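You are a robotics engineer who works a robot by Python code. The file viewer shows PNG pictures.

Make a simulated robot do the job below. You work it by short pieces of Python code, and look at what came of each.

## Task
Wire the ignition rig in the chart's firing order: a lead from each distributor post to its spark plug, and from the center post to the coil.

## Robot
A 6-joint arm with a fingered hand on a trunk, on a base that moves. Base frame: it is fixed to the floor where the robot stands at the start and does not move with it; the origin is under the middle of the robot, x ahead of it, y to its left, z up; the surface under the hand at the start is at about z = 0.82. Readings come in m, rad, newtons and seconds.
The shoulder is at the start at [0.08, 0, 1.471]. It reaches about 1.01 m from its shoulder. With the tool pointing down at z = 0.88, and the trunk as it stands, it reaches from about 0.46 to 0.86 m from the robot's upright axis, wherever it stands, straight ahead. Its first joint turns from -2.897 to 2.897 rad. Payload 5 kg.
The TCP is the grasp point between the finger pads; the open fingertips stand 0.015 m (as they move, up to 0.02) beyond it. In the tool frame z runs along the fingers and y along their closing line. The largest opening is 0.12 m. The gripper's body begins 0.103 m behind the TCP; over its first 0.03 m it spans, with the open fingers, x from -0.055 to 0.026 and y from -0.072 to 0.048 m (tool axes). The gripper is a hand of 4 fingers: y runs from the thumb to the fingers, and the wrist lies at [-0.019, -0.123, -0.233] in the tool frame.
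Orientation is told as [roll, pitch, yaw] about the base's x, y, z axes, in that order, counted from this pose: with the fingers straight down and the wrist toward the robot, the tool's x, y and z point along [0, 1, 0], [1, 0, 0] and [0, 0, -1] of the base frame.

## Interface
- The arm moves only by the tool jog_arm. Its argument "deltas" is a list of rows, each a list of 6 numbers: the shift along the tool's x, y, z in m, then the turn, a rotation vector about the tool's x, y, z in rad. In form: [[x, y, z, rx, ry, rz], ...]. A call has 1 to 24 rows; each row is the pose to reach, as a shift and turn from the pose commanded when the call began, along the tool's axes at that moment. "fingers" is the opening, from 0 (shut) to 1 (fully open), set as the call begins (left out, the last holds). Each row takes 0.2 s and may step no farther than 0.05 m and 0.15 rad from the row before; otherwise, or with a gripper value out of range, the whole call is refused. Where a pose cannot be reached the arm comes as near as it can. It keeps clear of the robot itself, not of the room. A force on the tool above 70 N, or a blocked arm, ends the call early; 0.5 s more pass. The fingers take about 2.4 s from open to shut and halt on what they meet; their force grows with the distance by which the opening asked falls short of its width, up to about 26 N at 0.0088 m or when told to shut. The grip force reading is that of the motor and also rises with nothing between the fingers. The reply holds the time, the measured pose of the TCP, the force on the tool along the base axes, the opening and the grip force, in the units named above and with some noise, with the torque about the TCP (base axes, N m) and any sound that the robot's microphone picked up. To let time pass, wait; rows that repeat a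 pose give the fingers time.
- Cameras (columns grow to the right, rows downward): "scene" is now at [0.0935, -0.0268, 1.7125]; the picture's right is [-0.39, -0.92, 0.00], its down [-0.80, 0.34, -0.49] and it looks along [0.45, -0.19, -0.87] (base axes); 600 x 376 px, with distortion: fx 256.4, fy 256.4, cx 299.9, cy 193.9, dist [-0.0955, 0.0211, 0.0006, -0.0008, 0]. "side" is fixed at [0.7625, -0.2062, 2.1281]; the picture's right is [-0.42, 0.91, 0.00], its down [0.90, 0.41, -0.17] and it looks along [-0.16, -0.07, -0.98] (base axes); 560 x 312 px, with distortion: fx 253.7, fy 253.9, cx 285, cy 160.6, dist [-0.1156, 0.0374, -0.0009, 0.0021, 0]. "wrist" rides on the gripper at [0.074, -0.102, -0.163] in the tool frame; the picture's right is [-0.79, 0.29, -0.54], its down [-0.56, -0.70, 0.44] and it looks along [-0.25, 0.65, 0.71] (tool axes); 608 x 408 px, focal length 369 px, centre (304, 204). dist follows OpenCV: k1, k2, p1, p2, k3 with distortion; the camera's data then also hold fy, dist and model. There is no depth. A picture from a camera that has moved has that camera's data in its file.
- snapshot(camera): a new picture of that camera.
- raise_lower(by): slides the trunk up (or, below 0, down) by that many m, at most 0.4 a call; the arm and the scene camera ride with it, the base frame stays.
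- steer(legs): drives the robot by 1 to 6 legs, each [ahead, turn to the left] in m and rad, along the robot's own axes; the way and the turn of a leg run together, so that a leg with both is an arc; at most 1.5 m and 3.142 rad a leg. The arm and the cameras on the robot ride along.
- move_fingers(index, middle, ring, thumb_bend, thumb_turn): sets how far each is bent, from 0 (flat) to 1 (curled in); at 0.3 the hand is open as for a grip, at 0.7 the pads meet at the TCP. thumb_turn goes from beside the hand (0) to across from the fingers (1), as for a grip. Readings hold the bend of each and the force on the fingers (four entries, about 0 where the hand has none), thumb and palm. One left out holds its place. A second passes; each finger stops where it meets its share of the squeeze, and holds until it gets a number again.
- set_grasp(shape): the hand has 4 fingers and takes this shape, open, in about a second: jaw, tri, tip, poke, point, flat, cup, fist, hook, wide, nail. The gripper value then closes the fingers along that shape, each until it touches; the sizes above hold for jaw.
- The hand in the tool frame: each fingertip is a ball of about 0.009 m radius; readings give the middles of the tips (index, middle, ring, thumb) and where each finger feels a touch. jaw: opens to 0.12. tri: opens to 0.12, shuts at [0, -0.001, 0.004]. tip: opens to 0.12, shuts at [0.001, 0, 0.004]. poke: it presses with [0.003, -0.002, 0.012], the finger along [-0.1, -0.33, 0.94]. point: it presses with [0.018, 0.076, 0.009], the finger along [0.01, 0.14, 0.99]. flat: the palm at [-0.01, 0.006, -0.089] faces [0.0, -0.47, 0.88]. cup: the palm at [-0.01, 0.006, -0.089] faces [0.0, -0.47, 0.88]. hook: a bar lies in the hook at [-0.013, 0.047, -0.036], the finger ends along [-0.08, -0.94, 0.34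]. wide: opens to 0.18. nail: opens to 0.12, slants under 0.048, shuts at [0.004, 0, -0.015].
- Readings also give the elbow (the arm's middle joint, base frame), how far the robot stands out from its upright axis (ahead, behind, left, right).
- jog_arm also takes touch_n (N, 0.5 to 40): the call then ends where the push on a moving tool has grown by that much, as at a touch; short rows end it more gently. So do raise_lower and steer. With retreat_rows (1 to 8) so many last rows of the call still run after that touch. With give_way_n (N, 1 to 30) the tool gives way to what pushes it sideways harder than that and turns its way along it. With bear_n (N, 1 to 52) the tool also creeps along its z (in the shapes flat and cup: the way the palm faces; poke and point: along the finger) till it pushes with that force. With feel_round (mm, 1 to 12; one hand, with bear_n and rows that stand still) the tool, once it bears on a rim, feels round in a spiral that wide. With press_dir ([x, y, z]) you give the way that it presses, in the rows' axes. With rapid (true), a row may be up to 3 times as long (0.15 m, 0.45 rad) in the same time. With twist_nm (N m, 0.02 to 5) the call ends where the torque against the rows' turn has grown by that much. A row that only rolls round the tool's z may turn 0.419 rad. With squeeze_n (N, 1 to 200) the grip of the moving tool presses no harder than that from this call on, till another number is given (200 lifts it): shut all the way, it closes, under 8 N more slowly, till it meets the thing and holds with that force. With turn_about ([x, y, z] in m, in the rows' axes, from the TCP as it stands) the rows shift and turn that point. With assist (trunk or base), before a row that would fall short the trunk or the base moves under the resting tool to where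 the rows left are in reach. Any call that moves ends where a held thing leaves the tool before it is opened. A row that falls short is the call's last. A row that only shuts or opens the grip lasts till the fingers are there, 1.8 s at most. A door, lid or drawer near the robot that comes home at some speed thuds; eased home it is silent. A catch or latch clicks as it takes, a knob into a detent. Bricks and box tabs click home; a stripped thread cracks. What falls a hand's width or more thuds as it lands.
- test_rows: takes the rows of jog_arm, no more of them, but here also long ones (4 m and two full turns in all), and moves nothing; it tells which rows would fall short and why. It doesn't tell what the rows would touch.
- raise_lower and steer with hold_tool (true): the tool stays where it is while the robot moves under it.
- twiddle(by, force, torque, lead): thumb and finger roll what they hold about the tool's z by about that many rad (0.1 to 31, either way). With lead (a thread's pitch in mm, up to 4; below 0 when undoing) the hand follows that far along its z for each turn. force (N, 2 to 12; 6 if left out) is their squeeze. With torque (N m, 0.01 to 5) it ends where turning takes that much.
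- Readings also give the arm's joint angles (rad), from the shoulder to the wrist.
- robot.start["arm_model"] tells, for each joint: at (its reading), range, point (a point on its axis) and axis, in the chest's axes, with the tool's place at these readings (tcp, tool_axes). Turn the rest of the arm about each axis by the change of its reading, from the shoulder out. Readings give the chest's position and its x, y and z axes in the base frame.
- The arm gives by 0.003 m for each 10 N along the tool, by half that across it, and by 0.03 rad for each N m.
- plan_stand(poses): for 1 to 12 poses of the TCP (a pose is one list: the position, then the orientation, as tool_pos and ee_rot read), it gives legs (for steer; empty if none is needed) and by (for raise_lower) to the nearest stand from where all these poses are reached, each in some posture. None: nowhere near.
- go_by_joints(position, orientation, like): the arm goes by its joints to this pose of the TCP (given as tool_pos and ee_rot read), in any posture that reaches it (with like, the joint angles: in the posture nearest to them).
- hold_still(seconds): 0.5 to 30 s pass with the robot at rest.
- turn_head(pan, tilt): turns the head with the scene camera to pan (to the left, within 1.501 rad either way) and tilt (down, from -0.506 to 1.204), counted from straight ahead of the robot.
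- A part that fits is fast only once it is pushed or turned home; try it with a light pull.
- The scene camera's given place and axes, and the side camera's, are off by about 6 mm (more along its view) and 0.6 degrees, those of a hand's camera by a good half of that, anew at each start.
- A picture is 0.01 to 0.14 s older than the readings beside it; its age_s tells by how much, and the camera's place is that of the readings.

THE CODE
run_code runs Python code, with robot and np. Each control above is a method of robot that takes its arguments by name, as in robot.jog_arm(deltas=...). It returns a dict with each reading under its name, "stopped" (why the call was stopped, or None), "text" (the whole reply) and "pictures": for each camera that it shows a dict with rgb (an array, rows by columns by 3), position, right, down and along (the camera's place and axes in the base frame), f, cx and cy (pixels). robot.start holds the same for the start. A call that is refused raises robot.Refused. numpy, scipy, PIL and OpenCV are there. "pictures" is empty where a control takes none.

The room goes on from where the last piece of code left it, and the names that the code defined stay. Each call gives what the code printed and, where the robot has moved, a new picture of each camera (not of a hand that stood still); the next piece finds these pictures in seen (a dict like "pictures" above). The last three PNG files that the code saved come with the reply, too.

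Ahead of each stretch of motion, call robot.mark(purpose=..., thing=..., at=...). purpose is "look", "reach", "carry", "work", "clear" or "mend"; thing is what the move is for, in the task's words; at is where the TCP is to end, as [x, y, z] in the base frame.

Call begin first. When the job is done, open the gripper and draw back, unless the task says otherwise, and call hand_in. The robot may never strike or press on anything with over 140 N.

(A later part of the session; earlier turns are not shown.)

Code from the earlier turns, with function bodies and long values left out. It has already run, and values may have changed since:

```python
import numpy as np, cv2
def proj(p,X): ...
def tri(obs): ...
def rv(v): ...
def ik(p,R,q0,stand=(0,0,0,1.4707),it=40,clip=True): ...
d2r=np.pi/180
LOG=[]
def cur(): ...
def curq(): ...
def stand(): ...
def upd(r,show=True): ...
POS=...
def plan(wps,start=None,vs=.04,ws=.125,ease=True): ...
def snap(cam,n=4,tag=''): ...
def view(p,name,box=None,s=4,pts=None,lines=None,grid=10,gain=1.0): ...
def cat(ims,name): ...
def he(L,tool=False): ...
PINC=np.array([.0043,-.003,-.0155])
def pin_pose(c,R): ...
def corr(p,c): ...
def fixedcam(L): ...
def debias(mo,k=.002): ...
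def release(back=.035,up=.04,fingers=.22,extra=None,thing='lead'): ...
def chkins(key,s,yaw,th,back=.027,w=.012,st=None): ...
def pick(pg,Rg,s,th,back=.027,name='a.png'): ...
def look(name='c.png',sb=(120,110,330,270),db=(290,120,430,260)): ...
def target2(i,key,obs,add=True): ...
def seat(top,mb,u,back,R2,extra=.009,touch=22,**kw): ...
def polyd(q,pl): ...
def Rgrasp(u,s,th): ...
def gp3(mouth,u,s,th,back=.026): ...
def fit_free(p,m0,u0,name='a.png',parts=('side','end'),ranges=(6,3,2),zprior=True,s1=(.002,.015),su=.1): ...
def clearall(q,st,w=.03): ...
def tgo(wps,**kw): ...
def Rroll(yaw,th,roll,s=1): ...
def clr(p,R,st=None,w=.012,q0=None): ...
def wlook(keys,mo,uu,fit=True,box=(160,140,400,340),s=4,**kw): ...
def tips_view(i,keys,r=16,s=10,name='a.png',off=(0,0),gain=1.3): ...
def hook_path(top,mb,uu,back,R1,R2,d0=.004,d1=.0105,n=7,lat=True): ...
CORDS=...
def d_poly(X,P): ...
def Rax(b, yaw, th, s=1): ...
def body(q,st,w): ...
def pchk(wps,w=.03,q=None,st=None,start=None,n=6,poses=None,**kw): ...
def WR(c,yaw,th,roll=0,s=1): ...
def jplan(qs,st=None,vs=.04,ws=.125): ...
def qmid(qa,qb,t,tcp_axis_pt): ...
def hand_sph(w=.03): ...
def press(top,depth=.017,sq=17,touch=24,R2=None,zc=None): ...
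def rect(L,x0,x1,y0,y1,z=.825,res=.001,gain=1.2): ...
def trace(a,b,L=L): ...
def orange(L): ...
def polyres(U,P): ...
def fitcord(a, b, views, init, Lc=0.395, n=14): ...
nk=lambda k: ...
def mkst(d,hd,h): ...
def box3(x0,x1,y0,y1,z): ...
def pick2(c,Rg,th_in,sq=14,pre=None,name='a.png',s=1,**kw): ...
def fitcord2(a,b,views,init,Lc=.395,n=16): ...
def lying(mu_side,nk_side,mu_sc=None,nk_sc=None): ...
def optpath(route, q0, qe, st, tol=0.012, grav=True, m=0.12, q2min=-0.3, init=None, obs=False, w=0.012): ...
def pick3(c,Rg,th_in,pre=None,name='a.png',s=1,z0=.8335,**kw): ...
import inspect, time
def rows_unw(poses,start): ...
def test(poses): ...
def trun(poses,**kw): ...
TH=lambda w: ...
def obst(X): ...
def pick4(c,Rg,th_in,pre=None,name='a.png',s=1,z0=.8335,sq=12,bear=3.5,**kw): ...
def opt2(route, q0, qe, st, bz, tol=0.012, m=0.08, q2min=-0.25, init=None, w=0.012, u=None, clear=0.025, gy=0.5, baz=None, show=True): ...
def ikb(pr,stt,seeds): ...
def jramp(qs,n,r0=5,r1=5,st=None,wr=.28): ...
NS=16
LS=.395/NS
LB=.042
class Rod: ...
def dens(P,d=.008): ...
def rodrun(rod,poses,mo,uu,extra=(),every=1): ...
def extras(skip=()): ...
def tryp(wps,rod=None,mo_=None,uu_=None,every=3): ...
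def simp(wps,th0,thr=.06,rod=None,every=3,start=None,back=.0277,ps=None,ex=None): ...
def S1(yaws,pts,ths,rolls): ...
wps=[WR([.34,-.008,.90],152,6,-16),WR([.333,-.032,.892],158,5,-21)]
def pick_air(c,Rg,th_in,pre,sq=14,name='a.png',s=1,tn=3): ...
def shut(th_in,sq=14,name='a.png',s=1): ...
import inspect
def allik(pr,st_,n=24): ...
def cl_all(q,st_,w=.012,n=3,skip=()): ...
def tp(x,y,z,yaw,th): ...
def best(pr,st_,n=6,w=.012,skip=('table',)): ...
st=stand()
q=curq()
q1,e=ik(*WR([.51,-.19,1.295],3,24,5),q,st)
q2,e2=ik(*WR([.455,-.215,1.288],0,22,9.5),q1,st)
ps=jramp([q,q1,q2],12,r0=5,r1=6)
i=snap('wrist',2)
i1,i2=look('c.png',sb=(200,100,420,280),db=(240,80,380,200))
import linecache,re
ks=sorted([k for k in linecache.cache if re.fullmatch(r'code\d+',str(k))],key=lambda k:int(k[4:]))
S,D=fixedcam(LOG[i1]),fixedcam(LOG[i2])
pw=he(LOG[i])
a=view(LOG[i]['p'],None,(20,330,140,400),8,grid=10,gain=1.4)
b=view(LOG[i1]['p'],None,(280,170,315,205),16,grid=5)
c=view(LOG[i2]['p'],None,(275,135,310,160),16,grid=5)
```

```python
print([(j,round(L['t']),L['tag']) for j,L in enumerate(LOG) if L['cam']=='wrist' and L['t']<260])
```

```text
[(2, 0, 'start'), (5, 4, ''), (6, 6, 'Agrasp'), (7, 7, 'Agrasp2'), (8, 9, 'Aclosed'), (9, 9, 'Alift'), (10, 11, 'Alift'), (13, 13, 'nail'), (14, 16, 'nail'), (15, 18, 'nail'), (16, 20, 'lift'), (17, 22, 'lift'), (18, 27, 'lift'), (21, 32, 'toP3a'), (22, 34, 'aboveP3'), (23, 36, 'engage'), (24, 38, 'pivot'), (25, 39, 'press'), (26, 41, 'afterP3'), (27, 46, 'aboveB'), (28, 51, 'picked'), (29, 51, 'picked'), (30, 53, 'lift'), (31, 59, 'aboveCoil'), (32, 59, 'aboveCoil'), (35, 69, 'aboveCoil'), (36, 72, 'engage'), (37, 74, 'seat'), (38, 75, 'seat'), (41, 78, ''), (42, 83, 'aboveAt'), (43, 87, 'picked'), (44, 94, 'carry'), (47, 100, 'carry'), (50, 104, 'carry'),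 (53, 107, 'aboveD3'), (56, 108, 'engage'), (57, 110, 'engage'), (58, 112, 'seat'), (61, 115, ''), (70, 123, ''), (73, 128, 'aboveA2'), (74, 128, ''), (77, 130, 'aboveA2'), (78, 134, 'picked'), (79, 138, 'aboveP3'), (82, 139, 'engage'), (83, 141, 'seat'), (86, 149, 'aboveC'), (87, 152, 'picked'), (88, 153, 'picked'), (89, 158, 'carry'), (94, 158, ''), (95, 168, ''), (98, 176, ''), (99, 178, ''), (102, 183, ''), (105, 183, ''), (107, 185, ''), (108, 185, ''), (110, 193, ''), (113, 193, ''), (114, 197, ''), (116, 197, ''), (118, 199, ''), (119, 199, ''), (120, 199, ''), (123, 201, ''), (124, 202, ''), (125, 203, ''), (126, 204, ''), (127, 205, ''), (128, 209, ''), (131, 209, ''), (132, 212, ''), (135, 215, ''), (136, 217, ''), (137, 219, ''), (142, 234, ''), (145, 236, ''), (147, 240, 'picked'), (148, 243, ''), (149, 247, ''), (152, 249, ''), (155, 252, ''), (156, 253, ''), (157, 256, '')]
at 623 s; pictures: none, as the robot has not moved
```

```python
st=stand();q=curq();Q=[q]
for c,yw,th,ro in [((.435,-.34,1.11),-5,0,5),((.39,-.49,1.0),-10,-22,1),((.355,-.61,.90),-14,-38,0),((.342,-.655,.852),-15,-42,0)]:
    q,e=ik(*WR(c,yw,th,ro),q,st);Q.append(q);print(q.round(2),round(e,4))
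ps=jramp(Q,21,r0=3,r1=4);pchk(None,poses=ps,w=.03)
r=trun(ps)
i=snap('wrist',2)
i1,i2=look('c.png',sb=(240,120,450,270),db=(190,60,340,180))
```

```text
[ 0.92  0.2   2.41  0.18 -1.89 -0.14] 0.0
[ 1.47  0.18  1.95  0.69 -1.74 -0.33] 0.0
[ 1.73  0.39  1.25  0.89 -1.64 -0.62] 0.0
[ 1.8   0.57  0.78  0.93 -1.53 -0.84] 0.0
max step 0.032 0.089
rows 21 bad [] marg 0.08 jump 0.18 q2min 0.18 [('table', (12, 22, 20)), ('cC', (160, 0, 0)), ('chart', (183, 20, 3)), ('chartback', (198, 20, 11)), ('board', (223, 34, 0)), ('p6', (224, 24, 1))] qend [ 1.8   0.57  0.78  0.93 -1.53 -0.84]
t 627.1 stop None p [0.3482, -0.6479, 0.8361] e [0.742, -0.002, -0.263] F [-0.3, 0.3, 0.0] w 0.0084 g 13.5 q [1.799, 0.572, 0.0, 0.756, 0.935, -1.524, -0.85] h 1.4341
   | touch: [[0.0061, 0.0066, -0.0145], -, -, [0.0047, -0.0094, -0.0174]]
   | joints allow a turn about the tool's z of: [2.269, -0.175]
at 628 s; pictures: scene, wrist, side, c.png
```

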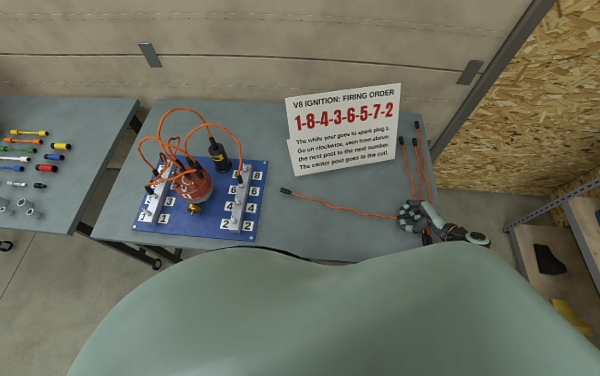

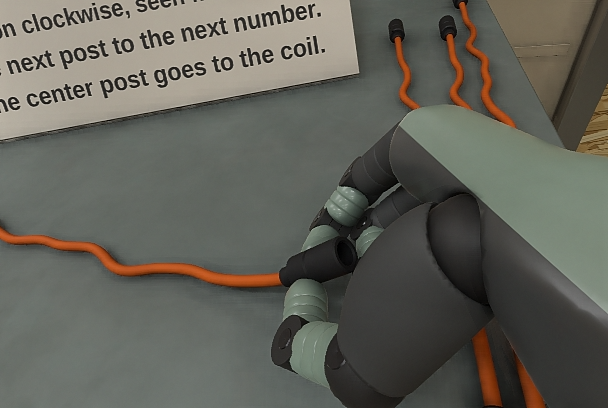

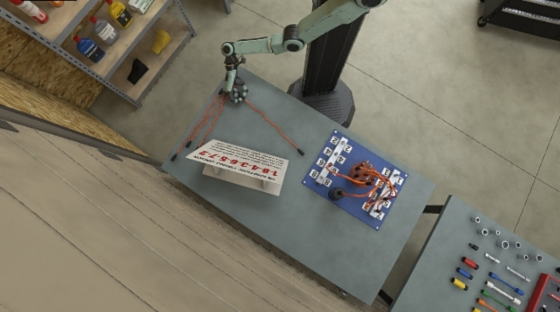

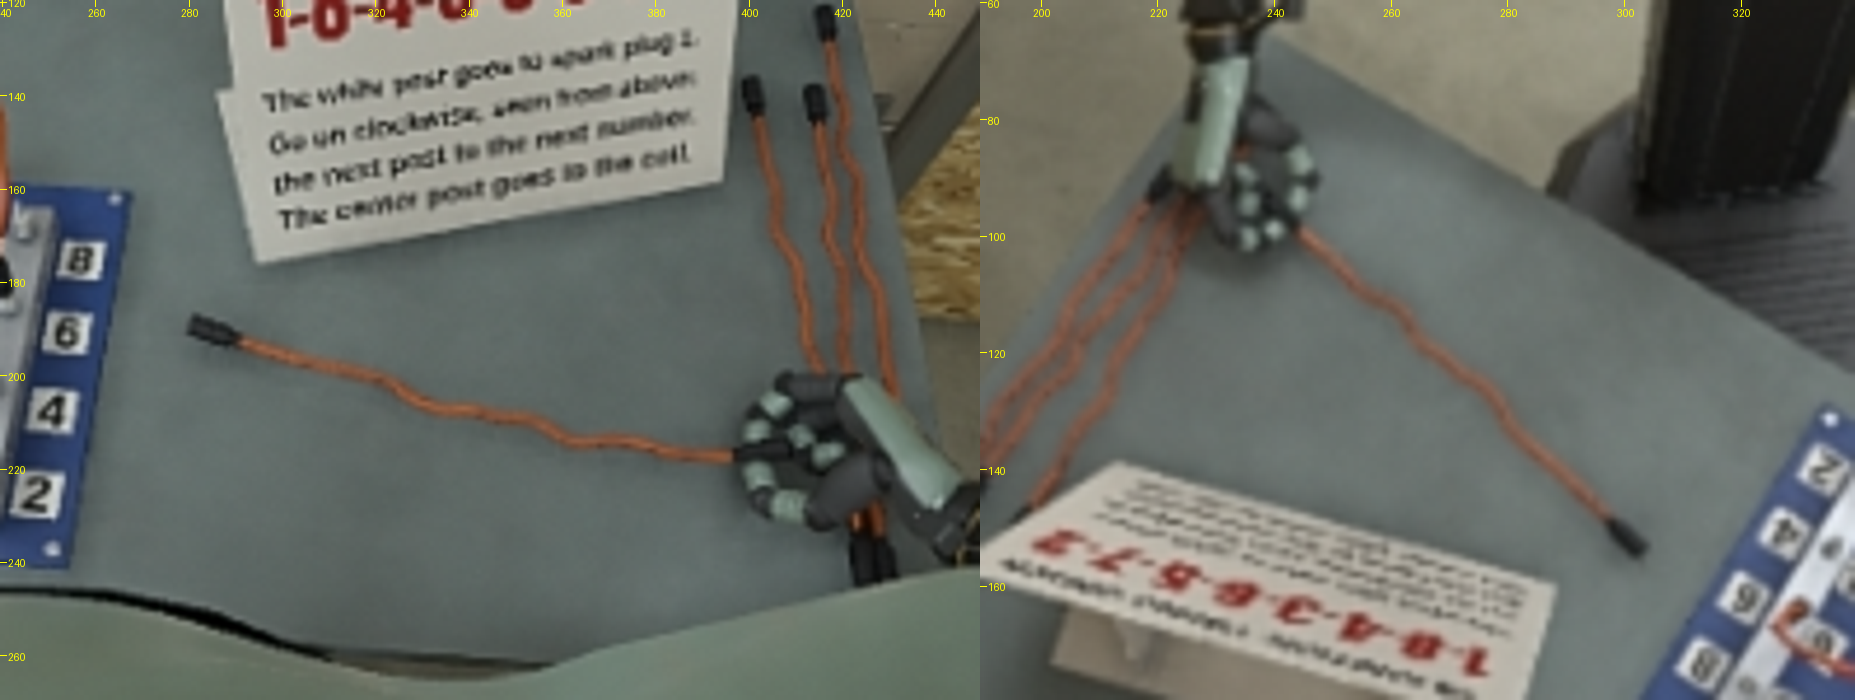

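```python
S,D=fixedcam(LOG[i1]),fixedcam(LOG[i2])
xm,um=lying((303,154),(297.5,148.5),(280,188.8),(290.5,192.3));az=np.arctan2(um[1],um[0])/d2r
cpk=xm-um*.027
for th in (-30,-36,-40): print(th,best(WR(np.r_[cpk[:2],.8305],az-90,th),st,w=.034,skip=()))
t4=np.array(POS['d4'])
for yaw in (40,55,65,72,80):
    for th,ro in ((55,0),(70,0),(80,0),(70,12),(70,-12)):
        q=ikb(WR(t4+[0,0,.009],yaw,th,ro),st,[[-.4,.3,1.4,-1.,-1.,0]])
        print(yaw,th,ro,None if q is None else (q.round(2).tolist(),cl_all(q,st,.012,3,skip=('d4','cD'))))
```

```text
[ 0.4916 -0.2245  0.829 ] az 68 len 0.042
-30 ([0.82, -0.09, 1.72, 0.39, -0.91, 0.21], 0.84, [('table', (1, 24))])
-36 ([0.87, -0.1, 1.68, 0.55, -0.88, 0.12], 0.88, [('table', (-4, 22))])
-40 ([0.9, -0.1, 1.65, 0.66, -0.87, 0.06], 0.91, [('table', (-8, 22))])
40 55 0 ([-0.36, 0.35, 1.55, -0.94, -1.31, -0.14], [('d8', (6, 19)), ('d3', (14, 24)), ('dc', (17, 19))])
40 70 0 ([-0.42, 0.36, 1.4, -1.21, -1.27, -0.08], [('d8', (3, 3)), ('d3', (14, 24)), ('d1', (16, 3))])
40 80 0 ([-0.45, 0.37, 1.28, -1.4, -1.26, -0.02], [('d8', (1, 3)), ('d3', (14, 24)), ('d1', (15, 3))])
40 70 12 ([-0.43, 0.31, 1.39, -1.36, -1.2, 0.18], [('d8', (-4, 3)), ('d1', (12, 3)), ('d3', (14, 24))])
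40 70 -12 ([-0.41, 0.42, 1.37, -1.1, -1.36, -0.3], [('d8', (9, 19)), ('d3', (14, 24)), ('dc', (18, 19))])
55 55 0 ([-0.3, 0.24, 1.71, -0.74, -1.12, -0.39], [('dc', (9, 3)), ('d8', (10, 19)), ('d1', (15, 21))])
55 70 0 ([-0.37, 0.22, 1.6, -1.06, -1.02, -0.28], [('d8', (8, 3)), ('d1', (10, 21)), ('dc', (11, 19))])
55 80 0 ([-0.4, 0.21, 1.51, -1.3, -0.97, -0.17], [('d8', (6, 3)), ('d1', (7, 21)), ('dc', (11, 19))])
55 70 12 ([-0.37, 0.17, 1.59, -1.23, -0.91, 0.02], [('d1', (2, 21)), ('d8', (3, 3)), ('dc', (11, 19))])
55 70 -12 ([-0.37, 0.28, 1.58, -0.95, -1.15, -0.52], [('dc', (11, 3)), ('d8', (12, 19)), ('d3', (17, 24))])
65 55 0 ([-0.25, 0.19, 1.78, -0.54, -1.01, -0.61], [('dc', (2, 3)), ('cB', (11, 3)), ('d8', (13, 19))])
65 70 0 ([-0.32, 0.14, 1.7, -0.89, -0.85, -0.46], [('dc', (4, 3)), ('d1', (9, 21)), ('d8', (12, 19))])
65 80 0 ([-0.35, 0.12, 1.62, -1.18, -0.77, -0.3], [('dc', (5, 3)), ('d1', (5, 21)), ('d8', (11, 19))])
65 70 12 ([-0.31, 0.09, 1.68, -1.08, -0.7, -0.13], [('d1', (0, 21)), ('dc', (4, 3)), ('d8', (9, 3))])
65 70 -12 ([-0.33, 0.2, 1.69, -0.8, -1.01, -0.7], [('dc', (5, 3)), ('cB', (11, 3)), ('d8', (15, 19))])
72 55 0 ([-0.2, 0.16, 1.82, -0.38, -0.95, -0.78], [('dc', (-3, 3)), ('cB', (6, 3)), ('d1', (16, 21))])
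72 70 0 ([-0.26, 0.1, 1.76, -0.72, -0.73, -0.63], [('dc', (-1, 3)), ('d1', (9, 21)), ('cB', (9, 3))])
72 80 0 ([-0.3, 0.07, 1.68, -1.04, -0.62, -0.43], [('dc', (0, 3)), ('d1', (5, 4)), ('cB', (11, 3))])
72 70 12 ([-0.25, 0.05, 1.73, -0.89, -0.55, -0.31], [('dc', (-1, 3)), ('d1', (1, 4)), ('d8', (12, 19))])
72 70 -12 ([-0.29, 0.16, 1.75, -0.66, -0.92, -0.85], [('dc', (0, 3)), ('cB', (6, 3)), ('d8', (17, 19))])
80 55 0 ([-0.13, 0.13, 1.85, -0.16, -0.9, -1.01], [('dc', (-8, 3)), ('cB', (2, 3)), ('d3', (15, 25))])
80 70 0 ([-0.2, 0.06, 1.8, -0.45, -0.63, -0.9], [('dc', (-6, 3)), ('cB', (5, 3)), ('d1', (12, 4))])
80 80 0 ([-0.22, 0.03, 1.73, -0.78, -0.46, -0.69], [('dc', (-6, 3)), ('d1', (5, 4)), ('cB', (7, 3))])
80 70 12 ([-0.17, 0.02, 1.77, -0.53, -0.42, -0.66], [('dc', (-7, 3)), ('d1', (1, 4)), ('cB', (12, 3))])
80 70 -12 ([-0.23, 0.12, 1.8, -0.46, -0.83, -1.06], [('dc', (-5, 3)), ('cB', (1, 3)), ('d3', (16, 25))])
at 628 s; pictures: none, as the robot has not moved
```

```python
p,R=cur();c0=p+R@PINC
Rg=Rroll(az-90,-32,2)
out=[pin_pose(c0,R),pin_pose(c0+[0,-.006,.004],R),pin_pose(c0+[-.002,-.014,.018],R)]
mid=plan([WR([.35,-.64,.92],-16,-36,0),WR([.42,-.42,.94],-20,-33,1),pin_pose(np.r_[cpk[:2],.868]+[-.004,-.008,0],Rg)],start=out[-1])
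pchk(None,poses=out+mid,w=.034)
robot.mark(purpose='clear',thing='right end of the lead for plug 4',at=out[-1][0].tolist())
r=trun(out,fingers=.28)
robot.mark(purpose='reach',thing='left boot of the lead for plug 4',at=pin_pose(np.r_[cpk[:2],.83],Rg)[0].tolist())
r=trun(mid)
i=snap('wrist',2);pw=he(LOG[i]);m_,u_=fit_free(pw,xm,um,'b.png',ranges=(14,8,4,2))
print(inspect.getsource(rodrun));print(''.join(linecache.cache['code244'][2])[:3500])
```

```text
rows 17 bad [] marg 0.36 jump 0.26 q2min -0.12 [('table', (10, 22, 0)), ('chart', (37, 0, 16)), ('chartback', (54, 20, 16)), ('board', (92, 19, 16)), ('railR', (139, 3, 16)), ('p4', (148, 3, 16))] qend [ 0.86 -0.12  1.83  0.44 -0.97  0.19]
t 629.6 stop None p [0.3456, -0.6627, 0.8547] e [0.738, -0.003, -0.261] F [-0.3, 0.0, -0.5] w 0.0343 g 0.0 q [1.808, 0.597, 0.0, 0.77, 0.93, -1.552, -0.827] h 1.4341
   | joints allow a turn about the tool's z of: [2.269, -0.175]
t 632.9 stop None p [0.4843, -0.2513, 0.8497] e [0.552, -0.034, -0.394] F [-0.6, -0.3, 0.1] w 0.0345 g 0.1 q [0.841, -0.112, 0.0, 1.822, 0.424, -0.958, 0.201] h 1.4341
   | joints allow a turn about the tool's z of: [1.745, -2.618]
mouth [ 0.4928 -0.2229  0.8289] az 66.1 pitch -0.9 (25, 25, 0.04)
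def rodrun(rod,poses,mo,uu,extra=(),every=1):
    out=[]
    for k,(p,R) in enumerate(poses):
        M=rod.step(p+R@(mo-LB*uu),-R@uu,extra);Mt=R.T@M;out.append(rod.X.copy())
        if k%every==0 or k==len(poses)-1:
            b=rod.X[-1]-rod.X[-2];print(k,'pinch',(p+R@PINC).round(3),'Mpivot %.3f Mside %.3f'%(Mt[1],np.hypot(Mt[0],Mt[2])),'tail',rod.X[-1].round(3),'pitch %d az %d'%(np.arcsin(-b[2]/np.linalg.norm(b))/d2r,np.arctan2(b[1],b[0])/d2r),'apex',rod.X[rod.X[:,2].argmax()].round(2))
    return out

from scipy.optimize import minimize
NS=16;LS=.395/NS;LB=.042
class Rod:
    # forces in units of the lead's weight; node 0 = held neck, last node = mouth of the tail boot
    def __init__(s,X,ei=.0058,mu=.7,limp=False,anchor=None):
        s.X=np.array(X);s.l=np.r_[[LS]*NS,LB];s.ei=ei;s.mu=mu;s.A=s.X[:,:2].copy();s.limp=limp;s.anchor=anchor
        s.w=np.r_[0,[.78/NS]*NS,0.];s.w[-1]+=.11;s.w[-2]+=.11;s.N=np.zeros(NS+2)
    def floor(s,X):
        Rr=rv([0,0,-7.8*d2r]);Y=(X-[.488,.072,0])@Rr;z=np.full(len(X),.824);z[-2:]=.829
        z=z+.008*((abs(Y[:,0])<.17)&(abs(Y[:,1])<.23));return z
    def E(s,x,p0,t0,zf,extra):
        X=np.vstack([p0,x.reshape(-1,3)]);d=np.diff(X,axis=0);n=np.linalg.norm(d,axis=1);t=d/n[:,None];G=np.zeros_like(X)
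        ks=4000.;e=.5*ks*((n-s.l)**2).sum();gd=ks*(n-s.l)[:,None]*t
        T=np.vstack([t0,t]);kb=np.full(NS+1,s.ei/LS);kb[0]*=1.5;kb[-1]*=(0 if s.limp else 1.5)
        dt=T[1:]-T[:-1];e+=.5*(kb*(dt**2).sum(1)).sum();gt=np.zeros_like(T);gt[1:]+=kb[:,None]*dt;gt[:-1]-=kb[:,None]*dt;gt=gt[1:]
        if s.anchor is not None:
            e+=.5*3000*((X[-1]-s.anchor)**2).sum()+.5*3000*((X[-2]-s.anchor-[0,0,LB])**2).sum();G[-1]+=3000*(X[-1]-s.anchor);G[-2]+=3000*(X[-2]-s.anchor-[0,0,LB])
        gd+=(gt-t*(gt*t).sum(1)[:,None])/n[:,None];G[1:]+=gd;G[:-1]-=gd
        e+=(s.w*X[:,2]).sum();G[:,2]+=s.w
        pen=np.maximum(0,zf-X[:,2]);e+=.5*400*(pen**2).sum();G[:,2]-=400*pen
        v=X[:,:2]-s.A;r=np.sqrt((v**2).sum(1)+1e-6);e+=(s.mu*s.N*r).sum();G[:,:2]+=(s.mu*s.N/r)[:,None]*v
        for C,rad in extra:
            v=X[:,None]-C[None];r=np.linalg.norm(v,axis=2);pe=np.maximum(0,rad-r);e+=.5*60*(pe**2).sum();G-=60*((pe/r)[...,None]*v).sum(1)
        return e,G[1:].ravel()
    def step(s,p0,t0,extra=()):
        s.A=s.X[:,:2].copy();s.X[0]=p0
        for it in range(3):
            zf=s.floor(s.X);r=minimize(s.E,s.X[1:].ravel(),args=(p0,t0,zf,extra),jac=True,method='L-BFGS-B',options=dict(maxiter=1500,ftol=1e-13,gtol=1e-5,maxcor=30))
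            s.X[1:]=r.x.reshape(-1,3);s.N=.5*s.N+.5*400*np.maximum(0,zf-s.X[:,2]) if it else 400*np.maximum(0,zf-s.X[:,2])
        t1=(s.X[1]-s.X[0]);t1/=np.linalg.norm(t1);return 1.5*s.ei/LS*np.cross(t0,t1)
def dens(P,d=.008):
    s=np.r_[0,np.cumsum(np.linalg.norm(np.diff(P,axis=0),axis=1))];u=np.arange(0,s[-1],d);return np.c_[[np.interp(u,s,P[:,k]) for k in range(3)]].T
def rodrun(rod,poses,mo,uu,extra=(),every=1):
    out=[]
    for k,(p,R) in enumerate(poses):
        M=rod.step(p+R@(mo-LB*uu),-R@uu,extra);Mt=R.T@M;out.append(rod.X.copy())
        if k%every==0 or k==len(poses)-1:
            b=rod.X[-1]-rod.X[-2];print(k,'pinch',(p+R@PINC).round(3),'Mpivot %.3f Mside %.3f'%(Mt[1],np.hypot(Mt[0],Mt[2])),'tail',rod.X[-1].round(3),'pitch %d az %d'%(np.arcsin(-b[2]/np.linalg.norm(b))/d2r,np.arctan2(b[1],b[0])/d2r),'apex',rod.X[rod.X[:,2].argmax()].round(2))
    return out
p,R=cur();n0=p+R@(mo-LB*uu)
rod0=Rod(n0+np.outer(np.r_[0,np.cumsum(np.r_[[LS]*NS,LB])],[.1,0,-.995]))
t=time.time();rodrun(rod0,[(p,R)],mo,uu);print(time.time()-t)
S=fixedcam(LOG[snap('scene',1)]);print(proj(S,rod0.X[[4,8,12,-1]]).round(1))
at 633 s; pictures: scene, wrist, side, b.png
```

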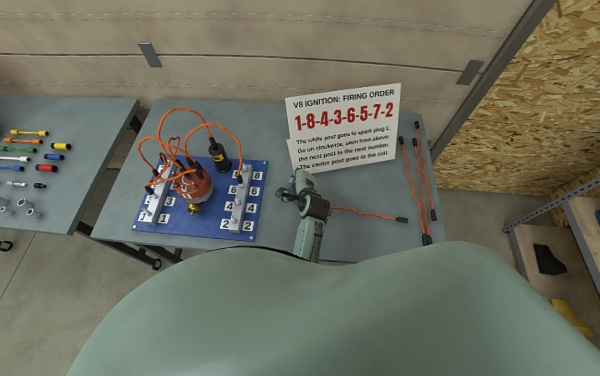

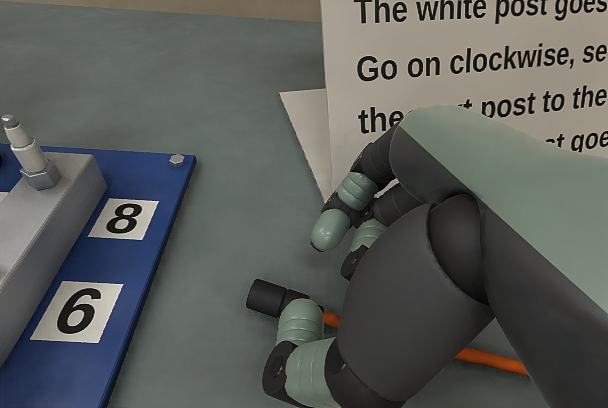

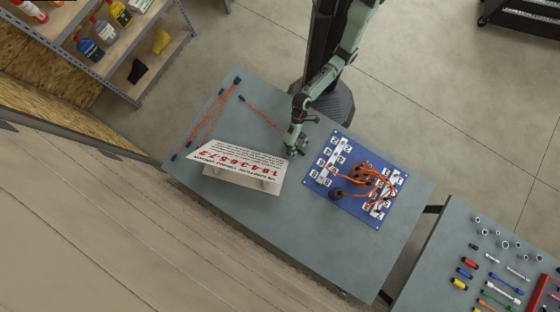

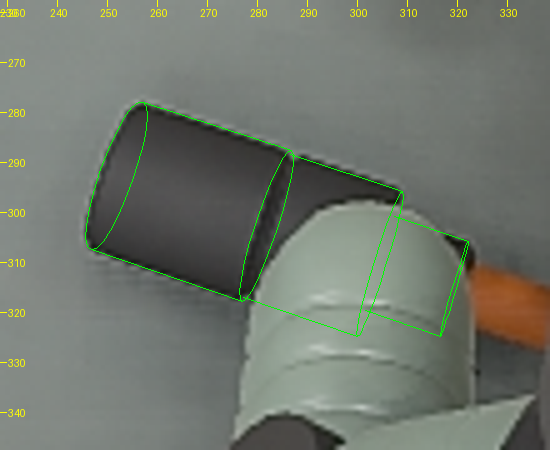

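```python
i1=snap('scene',4);i2=snap('side',4);S,D=fixedcam(LOG[i1]),fixedcam(LOG[i2])
ks_=['d4','d8','d1','d2','dc','d7','d3']
a=view(LOG[i1]['p'],'a.png',(130,100,250,230),8,grid=10,pts={k:proj(S,POS[k])[0] for k in ks_},lines=[proj(S,v) for v in CORDS.values()])
b=view(LOG[i2]['p'],'b.png',(315,145,415,225),12,grid=10,pts={k:proj(D,POS[k])[0] for k in ks_},lines=[proj(D,v) for v in CORDS.values()])
view(LOG[i1]['p'],'c.png',(130,130,230,220),11,grid=10)
```

```text
at 633 s; pictures: a.png, b.png, c.png
```

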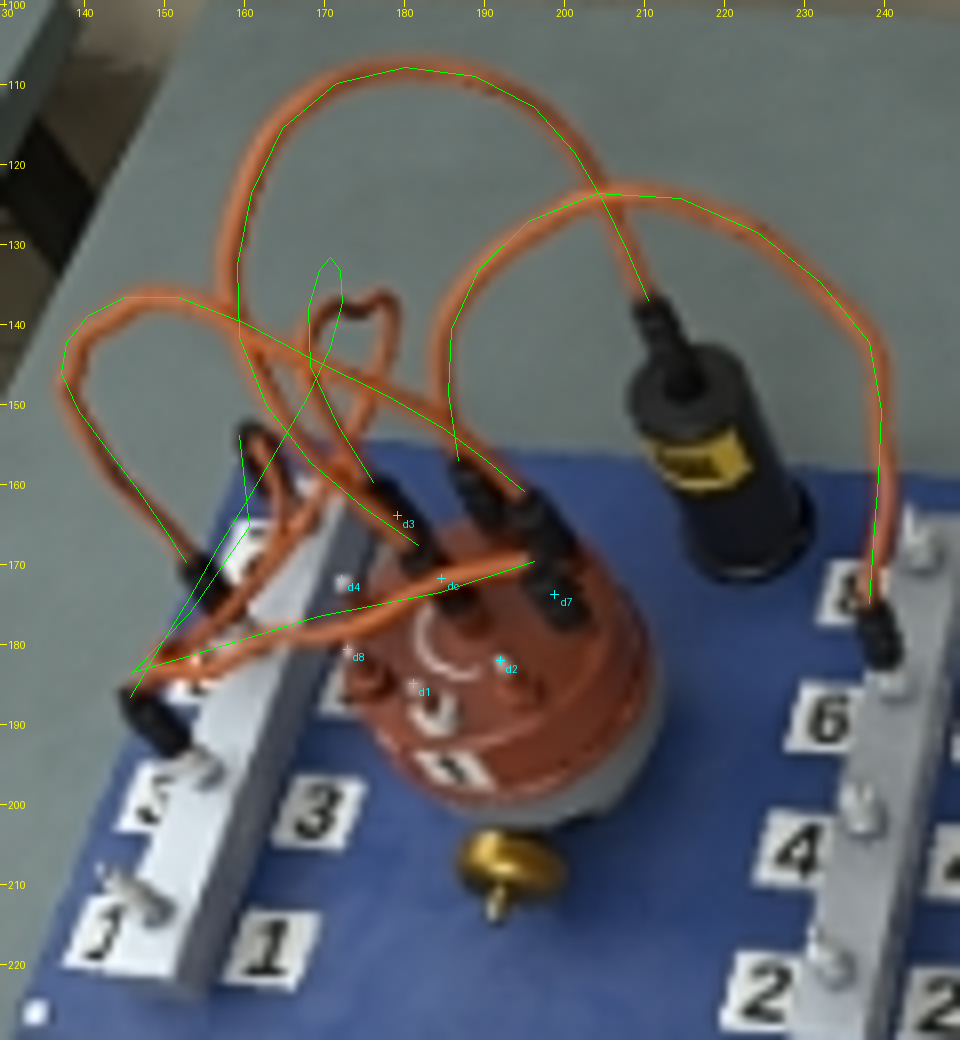

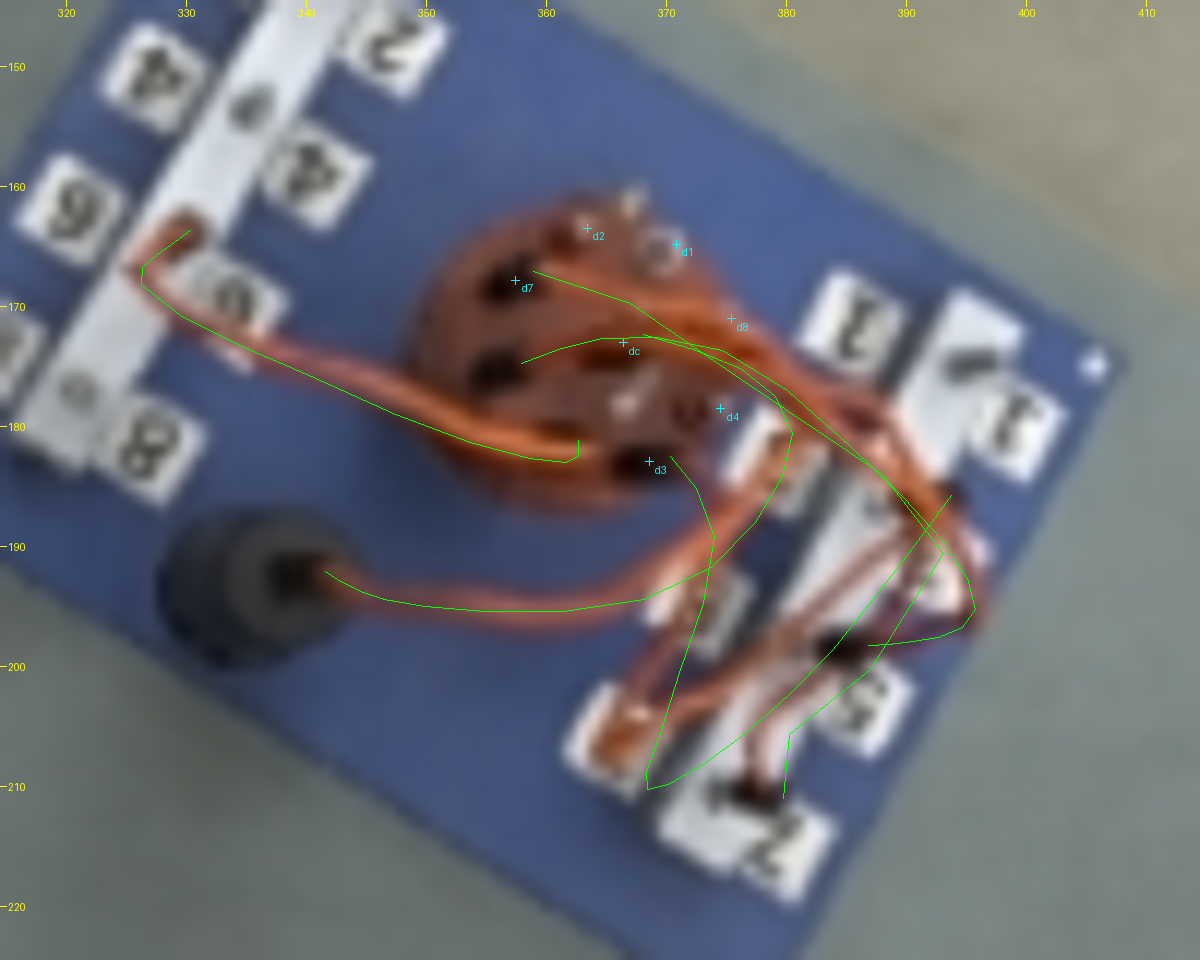

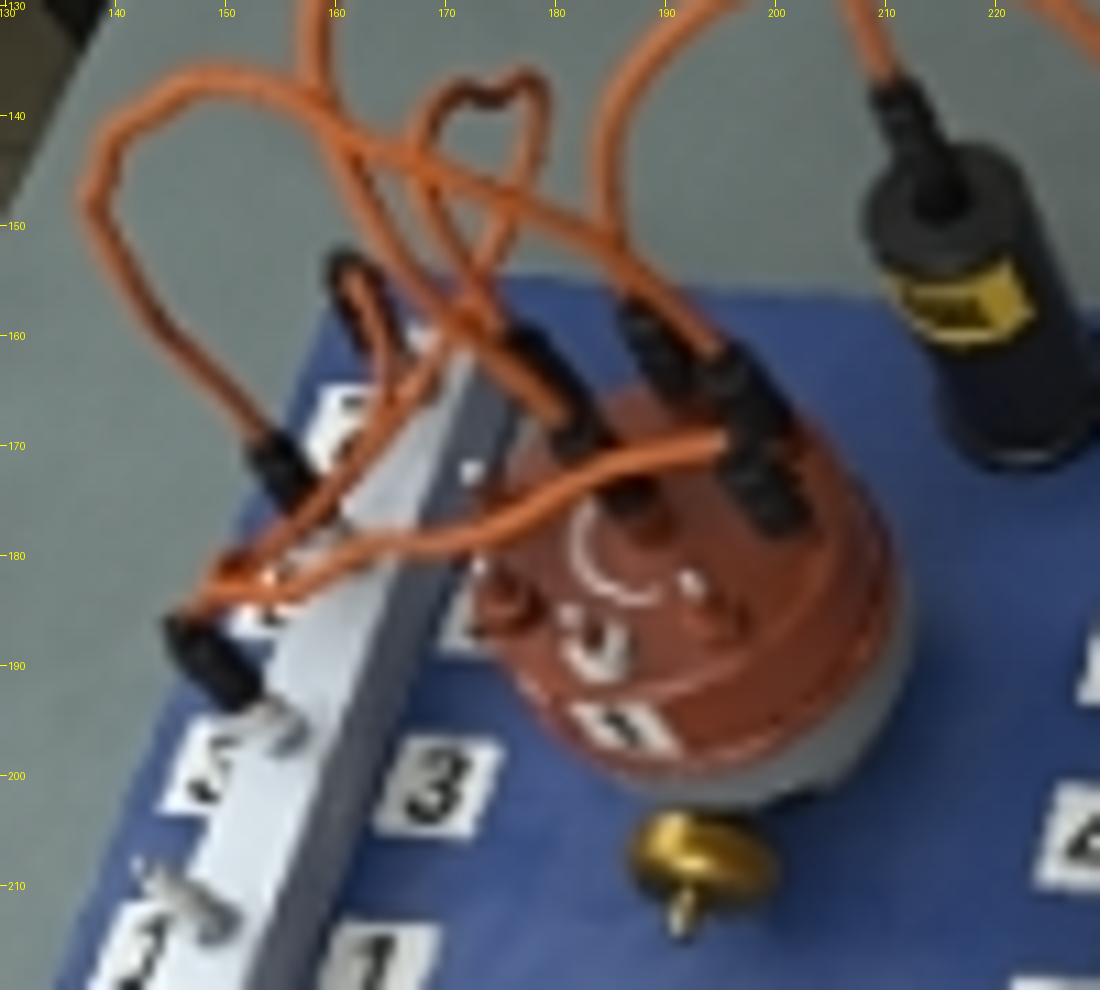

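```python
CORDS['D']=fitcord2(nk('d7'),nk('p7'),[(S,[(186,171),(180,174.5),(173,178),(163,179),(155,183),(149,183),(164,166),(163.5,160)],.002),(D,[(367,169.5),(374,171),(380,175.5),(388,179.5),(392,187),(390,194),(383,200),(378,205)],.003)],[(.467,.07,1.0),(.465,.12,.985),(.47,.19,.96),(.49,.24,.93),(.54,.24,.89),(.58,.215,.90)],n=20)
CORDS['A']=fitcord2(nk('p3'),nk('d3'),[(S,[(152,180),(160,173),(168,163),(173,155),(178,142),(177,136.5),(173,138),(168,142),(169,150)],.002),(D,[(385,193),(378,200),(371,205),(366,207),(367,201),(371,193)],.003)],CORDS['A'][1:-1])
print(CORDS['D'].round(3).tolist())
import copy
EX=extras()
def lay_rod(m,u,end):
    n0=m-u*LB;d=(end-n0);d/=np.linalg.norm(d);X=n0+np.outer(np.r_[0,np.cumsum(np.r_[[LS]*NS,LB])],d);X[1:,2]=.824;X[-2:,2]=.829;return Rod(X)
rod0=lay_rod(m_,u_,np.array([.337,-.68,.829]))
uu=np.array([np.sin(56*d2r),0,np.cos(56*d2r)]);mo=PINC+[-.0014,0,.0024]+.0275*uu
cpk=m_-u_*.027;az=np.arctan2(u_[1],u_[0])/d2r;Rg=Rroll(az-90,-32,2);g0=pin_pose(np.r_[cpk[:2],.831],Rg)
def tryp(wps,every=3,start=None,rod=None):
    ps=plan(wps,start=start or g0,vs=.025,ws=.12,ease=False);rod=copy.deepcopy(rod or rod0);out=rodrun(rod,ps,mo,uu,EX,every);return ps,rod,out
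t=time.time()
ps,rod,out=tryp([WR([.475,-.24,.87],-15,-32),WR([.44,-.19,.93],20,-25),WR([.41,-.10,.99],50,-5),WR([.405,0,1.04],62,25),WR([.43,.10,1.06],62,45),WR([.483,.118,1.026],60,52,10)]);print(time.time()-t)
```

```text
cost 9.8
cost 22.0
[[0.476, 0.03, 1.009], [0.475, 0.051, 1.01], [0.47, 0.071, 1.007], [0.464, 0.089, 1.001], [0.461, 0.109, 0.993], [0.463, 0.128, 0.987], [0.465, 0.148, 0.981], [0.463, 0.167, 0.973], [0.462, 0.186, 0.964], [0.467, 0.204, 0.956], [0.476, 0.22, 0.946], [0.487, 0.232, 0.933], [0.501, 0.239, 0.919], [0.517, 0.239, 0.906], [0.534, 0.232, 0.896], [0.551, 0.223, 0.89], [0.569, 0.213, 0.89], [0.586, 0.207, 0.899], [0.6, 0.209, 0.914], [0.609, 0.216, 0.932]]
0 pinch [ 0.478 -0.243  0.857] Mpivot 0.028 Mside 0.001 tail [ 0.34  -0.672  0.829] pitch -1 az -108 apex [ 0.47 -0.26  0.85]
3 pinch [ 0.46  -0.222  0.9  ] Mpivot 0.045 Mside 0.016 tail [ 0.348 -0.648  0.829] pitch -1 az -109 apex [ 0.46 -0.24  0.9 ]
6 pinch [ 0.44  -0.189  0.931] Mpivot 0.057 Mside 0.029 tail [ 0.366 -0.607  0.828] pitch 0 az -111 apex [ 0.44 -0.2   0.93]
9 pinch [ 0.419 -0.142  0.965] Mpivot 0.073 Mside 0.038 tail [ 0.397 -0.543  0.828] pitch 6 az -109 apex [ 0.44 -0.17  0.97]
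12 pinch [ 0.409 -0.086  0.998] Mpivot 0.087 Mside 0.043 tail [ 0.44  -0.458  0.828] pitch 18 az -105 apex [ 0.45 -0.13  1.01]
15 pinch [ 0.406 -0.023  1.032] Mpivot 0.100 Mside 0.048 tail [ 0.488 -0.349  0.828] pitch 35 az -98 apex [ 0.45 -0.06  1.06]
18 pinch [0.411 0.051 1.053] Mpivot 0.110 Mside 0.051 tail [ 0.526 -0.225  0.829] pitch 51 az -87 apex [0.46 0.   1.09]
21 pinch [0.439 0.106 1.057] Mpivot 0.101 Mside 0.075 tail [ 0.534 -0.164  0.837] pitch 57 az -80 apex [0.47 0.05 1.11]
23 pinch [0.483 0.118 1.026] Mpivot 0.050 Mside 0.082 tail [ 0.534 -0.164  0.836] pitch 61 az -64 apex [0.49 0.04 1.09]
30.06776452064514
at 633 s; pictures: none, as the robot has not moved
```

```python
def Rtw(a,pitch,tw,th_in=56):
    R0=Rroll(a-90,th_in-90+pitch);b=np.array([np.cos(pitch*d2r)*np.cos(a*d2r),np.cos(pitch*d2r)*np.sin(a*d2r),-np.sin(pitch*d2r)])
    return rv(-b*tw*d2r)@R0
def WT(c,a,pitch,tw,th_in=56): return pin_pose(c,Rtw(a,pitch,tw,th_in))
wps=[WT([.475,-.24,.87],68,0,0),WT([.455,-.20,.95],70,5,25),WT([.435,-.12,1.02],74,25,52),WT([.425,-.02,1.06],76,48,68),WT([.44,.085,1.07],74,66,76),WT([.484,.116,1.028],72,74,78)]
q=curq();st=stand()
for w_ in wps:
    q,e=ik(*w_,q,st);R_=w_[1];print(q.round(2),round(e,4),'yaw %.0f gy %.2f'%(np.arctan2(R_[1,1],R_[0,1])/d2r,R_[2,1]),cl_all(q,st,.012,3))
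ps,rod,out=tryp(wps)
```

```text
Traceback (most recent call last):
  File "code333", line 5, in <module>
    wps=[WT([.475,-.24,.87],68,0,0),WT([.455,-.20,.95],70,5,25),WT([.435,-.12,1.02],74,25,52),WT([.425,-.02,1.06],76,48,68),WT([.44,.085,1.07],74,66,76),WT([.484,.116,1.028],72,74,78)]
         ~~^^^^^^^^^^^^^^^^^^^^^^^^
  File "code333", line 4, in WT
    def WT(c,a,pitch,tw,th_in=56): return pin_pose(c,Rtw(a,pitch,tw,th_in))
                                                     ~~~^^^^^^^^^^^^^^^^^^
  File "code333", line 2, in Rtw
    R0=Rroll(a-90,th_in-90+pitch);b=np.array([np.cos(pitch*d2r)*np.cos(a*d2r),np.cos(pitch*d2r)*np.sin(a*d2r),-np.sin(pitch*d2r)])
TypeError: Rroll() missing 1 required positional argument: 'roll'
at 633 s; pictures: none, as the robot has not moved
```

```python
def Rtw(a,pitch,tw,th_in=56):
    R0=Rroll(a-90,th_in-90+pitch,0);b=np.array([np.cos(pitch*d2r)*np.cos(a*d2r),np.cos(pitch*d2r)*np.sin(a*d2r),-np.sin(pitch*d2r)])
    return rv(-b*tw*d2r)@R0
def WT(c,a,pitch,tw,th_in=56): return pin_pose(c,Rtw(a,pitch,tw,th_in))
def chkw(wps,q=None,st=None):
    q=curq() if q is None else q;st=st or stand();Q=[]
    for w_ in wps:
        q,e=ik(*w_,q,st);R_=w_[1];Q.append(q);print(q.round(2),round(e,4),'yaw %.0f gy %.2f'%(np.arctan2(R_[1,1],R_[0,1])/d2r,R_[2,1]),cl_all(q,st,.012,3))
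    return Q
wps=[WT([.475,-.24,.87],68,0,0),WT([.455,-.20,.95],70,5,25),WT([.435,-.12,1.02],74,25,52),WT([.425,-.02,1.06],76,48,68),WT([.44,.085,1.07],74,66,76),WT([.484,.116,1.028],72,74,78)]
chkw(wps)
ps,rod,out=tryp(wps)
```

```text
[ 0.83 -0.12  1.83  0.45 -0.99  0.23] 0.0 yaw -22 gy 0.00 [('table', (37, 22)), ('chart', (44, 1)), ('chartback', (56, 1))]
[ 0.66 -0.31  2.08  0.32 -0.62  0.15] 0.0 yaw -18 gy 0.42 [('cC', (105, 24)), ('p6', (106, 24)), ('p4', (109, 3))]
[ 0.31 -0.38  2.2  -0.26 -0.39  0.21] 0.0 yaw 12 gy 0.71 [('p6', (74, 24)), ('cC', (78, 24)), ('p4', (97, 3))]
[-0.02 -0.27  2.25 -0.5  -0.6  -0.04] 0.0 yaw 47 gy 0.62 [('d7', (49, 24)), ('cD', (70, 24)), ('cH', (73, 0))]
[-0.26 -0.01  2.12 -0.62 -0.91 -0.27] 0.0 yaw 59 gy 0.39 [('cB', (32, 24)), ('dc', (34, 24)), ('cH', (38, 22))]
[-0.25  0.12  1.88 -0.65 -0.89 -0.32] 0.0 yaw 60 gy 0.27 [('cB', (5, 22)), ('cD', (9, 3)), ('dc', (10, 19))]
0 pinch [ 0.478 -0.244  0.855] Mpivot 0.025 Mside 0.007 tail [ 0.34  -0.673  0.829] pitch -1 az -107 apex [ 0.47 -0.26  0.85]
3 pinch [ 0.462 -0.217  0.923] Mpivot 0.047 Mside 0.007 tail [ 0.351 -0.641  0.829] pitch 0 az -102 apex [ 0.46 -0.23  0.92]
6 pinch [ 0.448 -0.179  0.975] Mpivot 0.058 Mside 0.032 tail [ 0.36  -0.589  0.828] pitch 6 az -100 apex [ 0.44 -0.22  0.98]
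9 pinch [ 0.437 -0.13   1.014] Mpivot 0.058 Mside 0.059 tail [ 0.369 -0.521  0.828] pitch 19 az -97 apex [ 0.43 -0.17  1.02]
12 pinch [ 0.428 -0.066  1.047] Mpivot 0.053 Mside 0.084 tail [ 0.376 -0.426  0.828] pitch 34 az -95 apex [ 0.42 -0.13  1.06]
15 pinch [0.426 0.007 1.064] Mpivot 0.045 Mside 0.103 tail [ 0.381 -0.317  0.829] pitch 46 az -94 apex [ 0.42 -0.05  1.09]
18 pinch [0.439 0.081 1.07 ] Mpivot 0.037 Mside 0.116 tail [ 0.388 -0.211  0.829] pitch 55 az -97 apex [0.43 0.03 1.11]
21 pinch [0.484 0.116 1.028] Mpivot 0.025 Mside 0.114 tail [ 0.391 -0.19   0.829] pitch 48 az -107 apex [0.47 0.05 1.08]
at 633 s; pictures: none, as the robot has not moved
```

```python
st=stand();fw=np.array([np.cos(st[2]),np.sin(st[2]),0]);stN=(st[0]-.09*fw[0],st[1]-.09*fw[1],st[2],st[3])
wps=[WT([.477,-.243,.865],67,-3,4),WT([.46,-.205,.94],70,0,32),WT([.44,-.125,1.015],73,22,58),WT([.43,-.02,1.06],75,47,70),WT([.44,.085,1.07],73,66,77),WT([.484,.116,1.028],72,74,78)]
q,e=ik(*cur(),curq(),stN);print(q.round(2),e)
chkw(wps,q,stN)
ps,rod,out=tryp(wps)
```

```text
[ 0.67  0.05  1.65  0.28 -0.89  0.39] 3.204641151644931e-07
[ 0.67  0.01  1.63  0.38 -0.78  0.36] 0.0 yaw -23 gy 0.07 [('table', (32, 22)), ('chart', (45, 1)), ('chartback', (58, 1))]
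[ 0.52 -0.15  1.81  0.21 -0.34  0.3 ] 0.0 yaw -20 gy 0.53 [('table', (96, 3)), ('board', (99, 3)), ('p4', (108, 3))]
[ 0.26 -0.18  1.95 -0.52 -0.25  0.47] 0.0 yaw 14 gy 0.79 [('p6', (71, 24)), ('cC', (74, 24)), ('p4', (90, 3))]
[-0.   -0.05  2.03 -0.49 -0.56 -0.05] 0.0 yaw 49 gy 0.64 [('d7', (46, 24)), ('cD', (68, 24)), ('cH', (70, 0))]
[-0.21  0.19  1.86 -0.6  -0.84 -0.28] 0.0 yaw 59 gy 0.40 [('cB', (32, 24)), ('dc', (34, 24)), ('cH', (38, 22))]
[-0.21  0.33  1.59 -0.64 -0.81 -0.3 ] 0.0 yaw 60 gy 0.27 [('cB', (5, 22)), ('cD', (9, 3)), ('dc', (10, 19))]
0 pinch [ 0.479 -0.245  0.855] Mpivot 0.022 Mside 0.007 tail [ 0.339 -0.673  0.829] pitch -1 az -108 apex [ 0.47 -0.26  0.85]
3 pinch [ 0.467 -0.223  0.912] Mpivot 0.039 Mside 0.009 tail [ 0.349 -0.648  0.829] pitch -1 az -103 apex [ 0.46 -0.24  0.91]
6 pinch [ 0.455 -0.189  0.96 ] Mpivot 0.048 Mside 0.032 tail [ 0.359 -0.603  0.828] pitch 1 az -101 apex [ 0.45 -0.2   0.96]
9 pinch [ 0.443 -0.142  1.003] Mpivot 0.050 Mside 0.058 tail [ 0.368 -0.541  0.828] pitch 14 az -98 apex [ 0.43 -0.18  1.01]
12 pinch [ 0.435 -0.084  1.038] Mpivot 0.048 Mside 0.081 tail [ 0.376 -0.455  0.828] pitch 29 az -96 apex [ 0.43 -0.12  1.05]
15 pinch [ 0.43  -0.015  1.061] Mpivot 0.043 Mside 0.100 tail [ 0.382 -0.349  0.829] pitch 43 az -95 apex [ 0.42 -0.07  1.09]
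18 pinch [0.436 0.063 1.069] Mpivot 0.039 Mside 0.113 tail [ 0.387 -0.239  0.829] pitch 53 az -95 apex [0.43 0.01 1.1 ]
21 pinch [0.464 0.108 1.049] Mpivot 0.031 Mside 0.118 tail [ 0.39  -0.191  0.829] pitch 52 az -102 apex [0.45 0.04 1.09]
22 pinch [0.484 0.116 1.028] Mpivot 0.025 Mside 0.114 tail [ 0.391 -0.19   0.829] pitch 48 az -107 apex [0.47 0.05 1.08]
at 633 s; pictures: none, as the robot has not moved
```

```python
r=upd(robot.steer(legs=[[-.09,0]],hold_tool=True));st=stand();print(st)
i=snap('wrist',2);pw=he(LOG[i]);m_,u_=fit_free(pw,m_,u_,'b.png',ranges=(10,5,2))
cpk=m_-u_*.0265;az=np.arctan2(u_[1],u_[0])/d2r;Rg=Rroll(az-90,-32,1)
mo,uu=pick4(cpk,Rg,58,sq=14)
```

```text
t 635.4 stop None p [0.4842, -0.2524, 0.8506] e [0.552, -0.033, -0.391] F [0.5, 0.4, 0.1] w 0.0345 g 0.0 q [0.675, 0.049, 0.0, 1.648, 0.29, -0.888, 0.389] h 1.4349
(-0.1553, -0.3358, np.float64(0.5785173797667083), 1.4349)
mouth [ 0.4945 -0.2238  0.8287] az 66.5 pitch -0.9 (25, 25, 0.15)
touch True [[0.5093, -0.2623, 0.8301], [0.4611, -0.2423, 0.8314]] F [0.1, -0.7, 1.6] [None, None, None, [-0.0026, -0.0288, -0.0065]]
t 640.4 stop None p [0.488, -0.2464, 0.8146] e [0.557, -0.011, -0.41] F [-0.1, 1.6, 3.5] w 0.0099 g 13.8 q [0.656, 0.068, 0.0, 1.525, 0.284, -0.798, 0.405] h 1.4351
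   | mean force: [-0.53, 0.42, 3.24]
   | touch: [[0.0049, 0.0045, -0.0156], -, -, [0.003, -0.0132, -0.0153]]
   | joints allow a turn about the tool's z of: [2.618, -1.92]
held mouth [ 0.0275 -0.0039 -0.0019] u [ 0.8882 -0.0163  0.4592] th 62.7 uy -0.9 back 0.0279 off [-0.0006  0.0003  0.0013] (25, 25, 0.08)
at 640 s; pictures: scene, wrist, side, b.png, a.png
```

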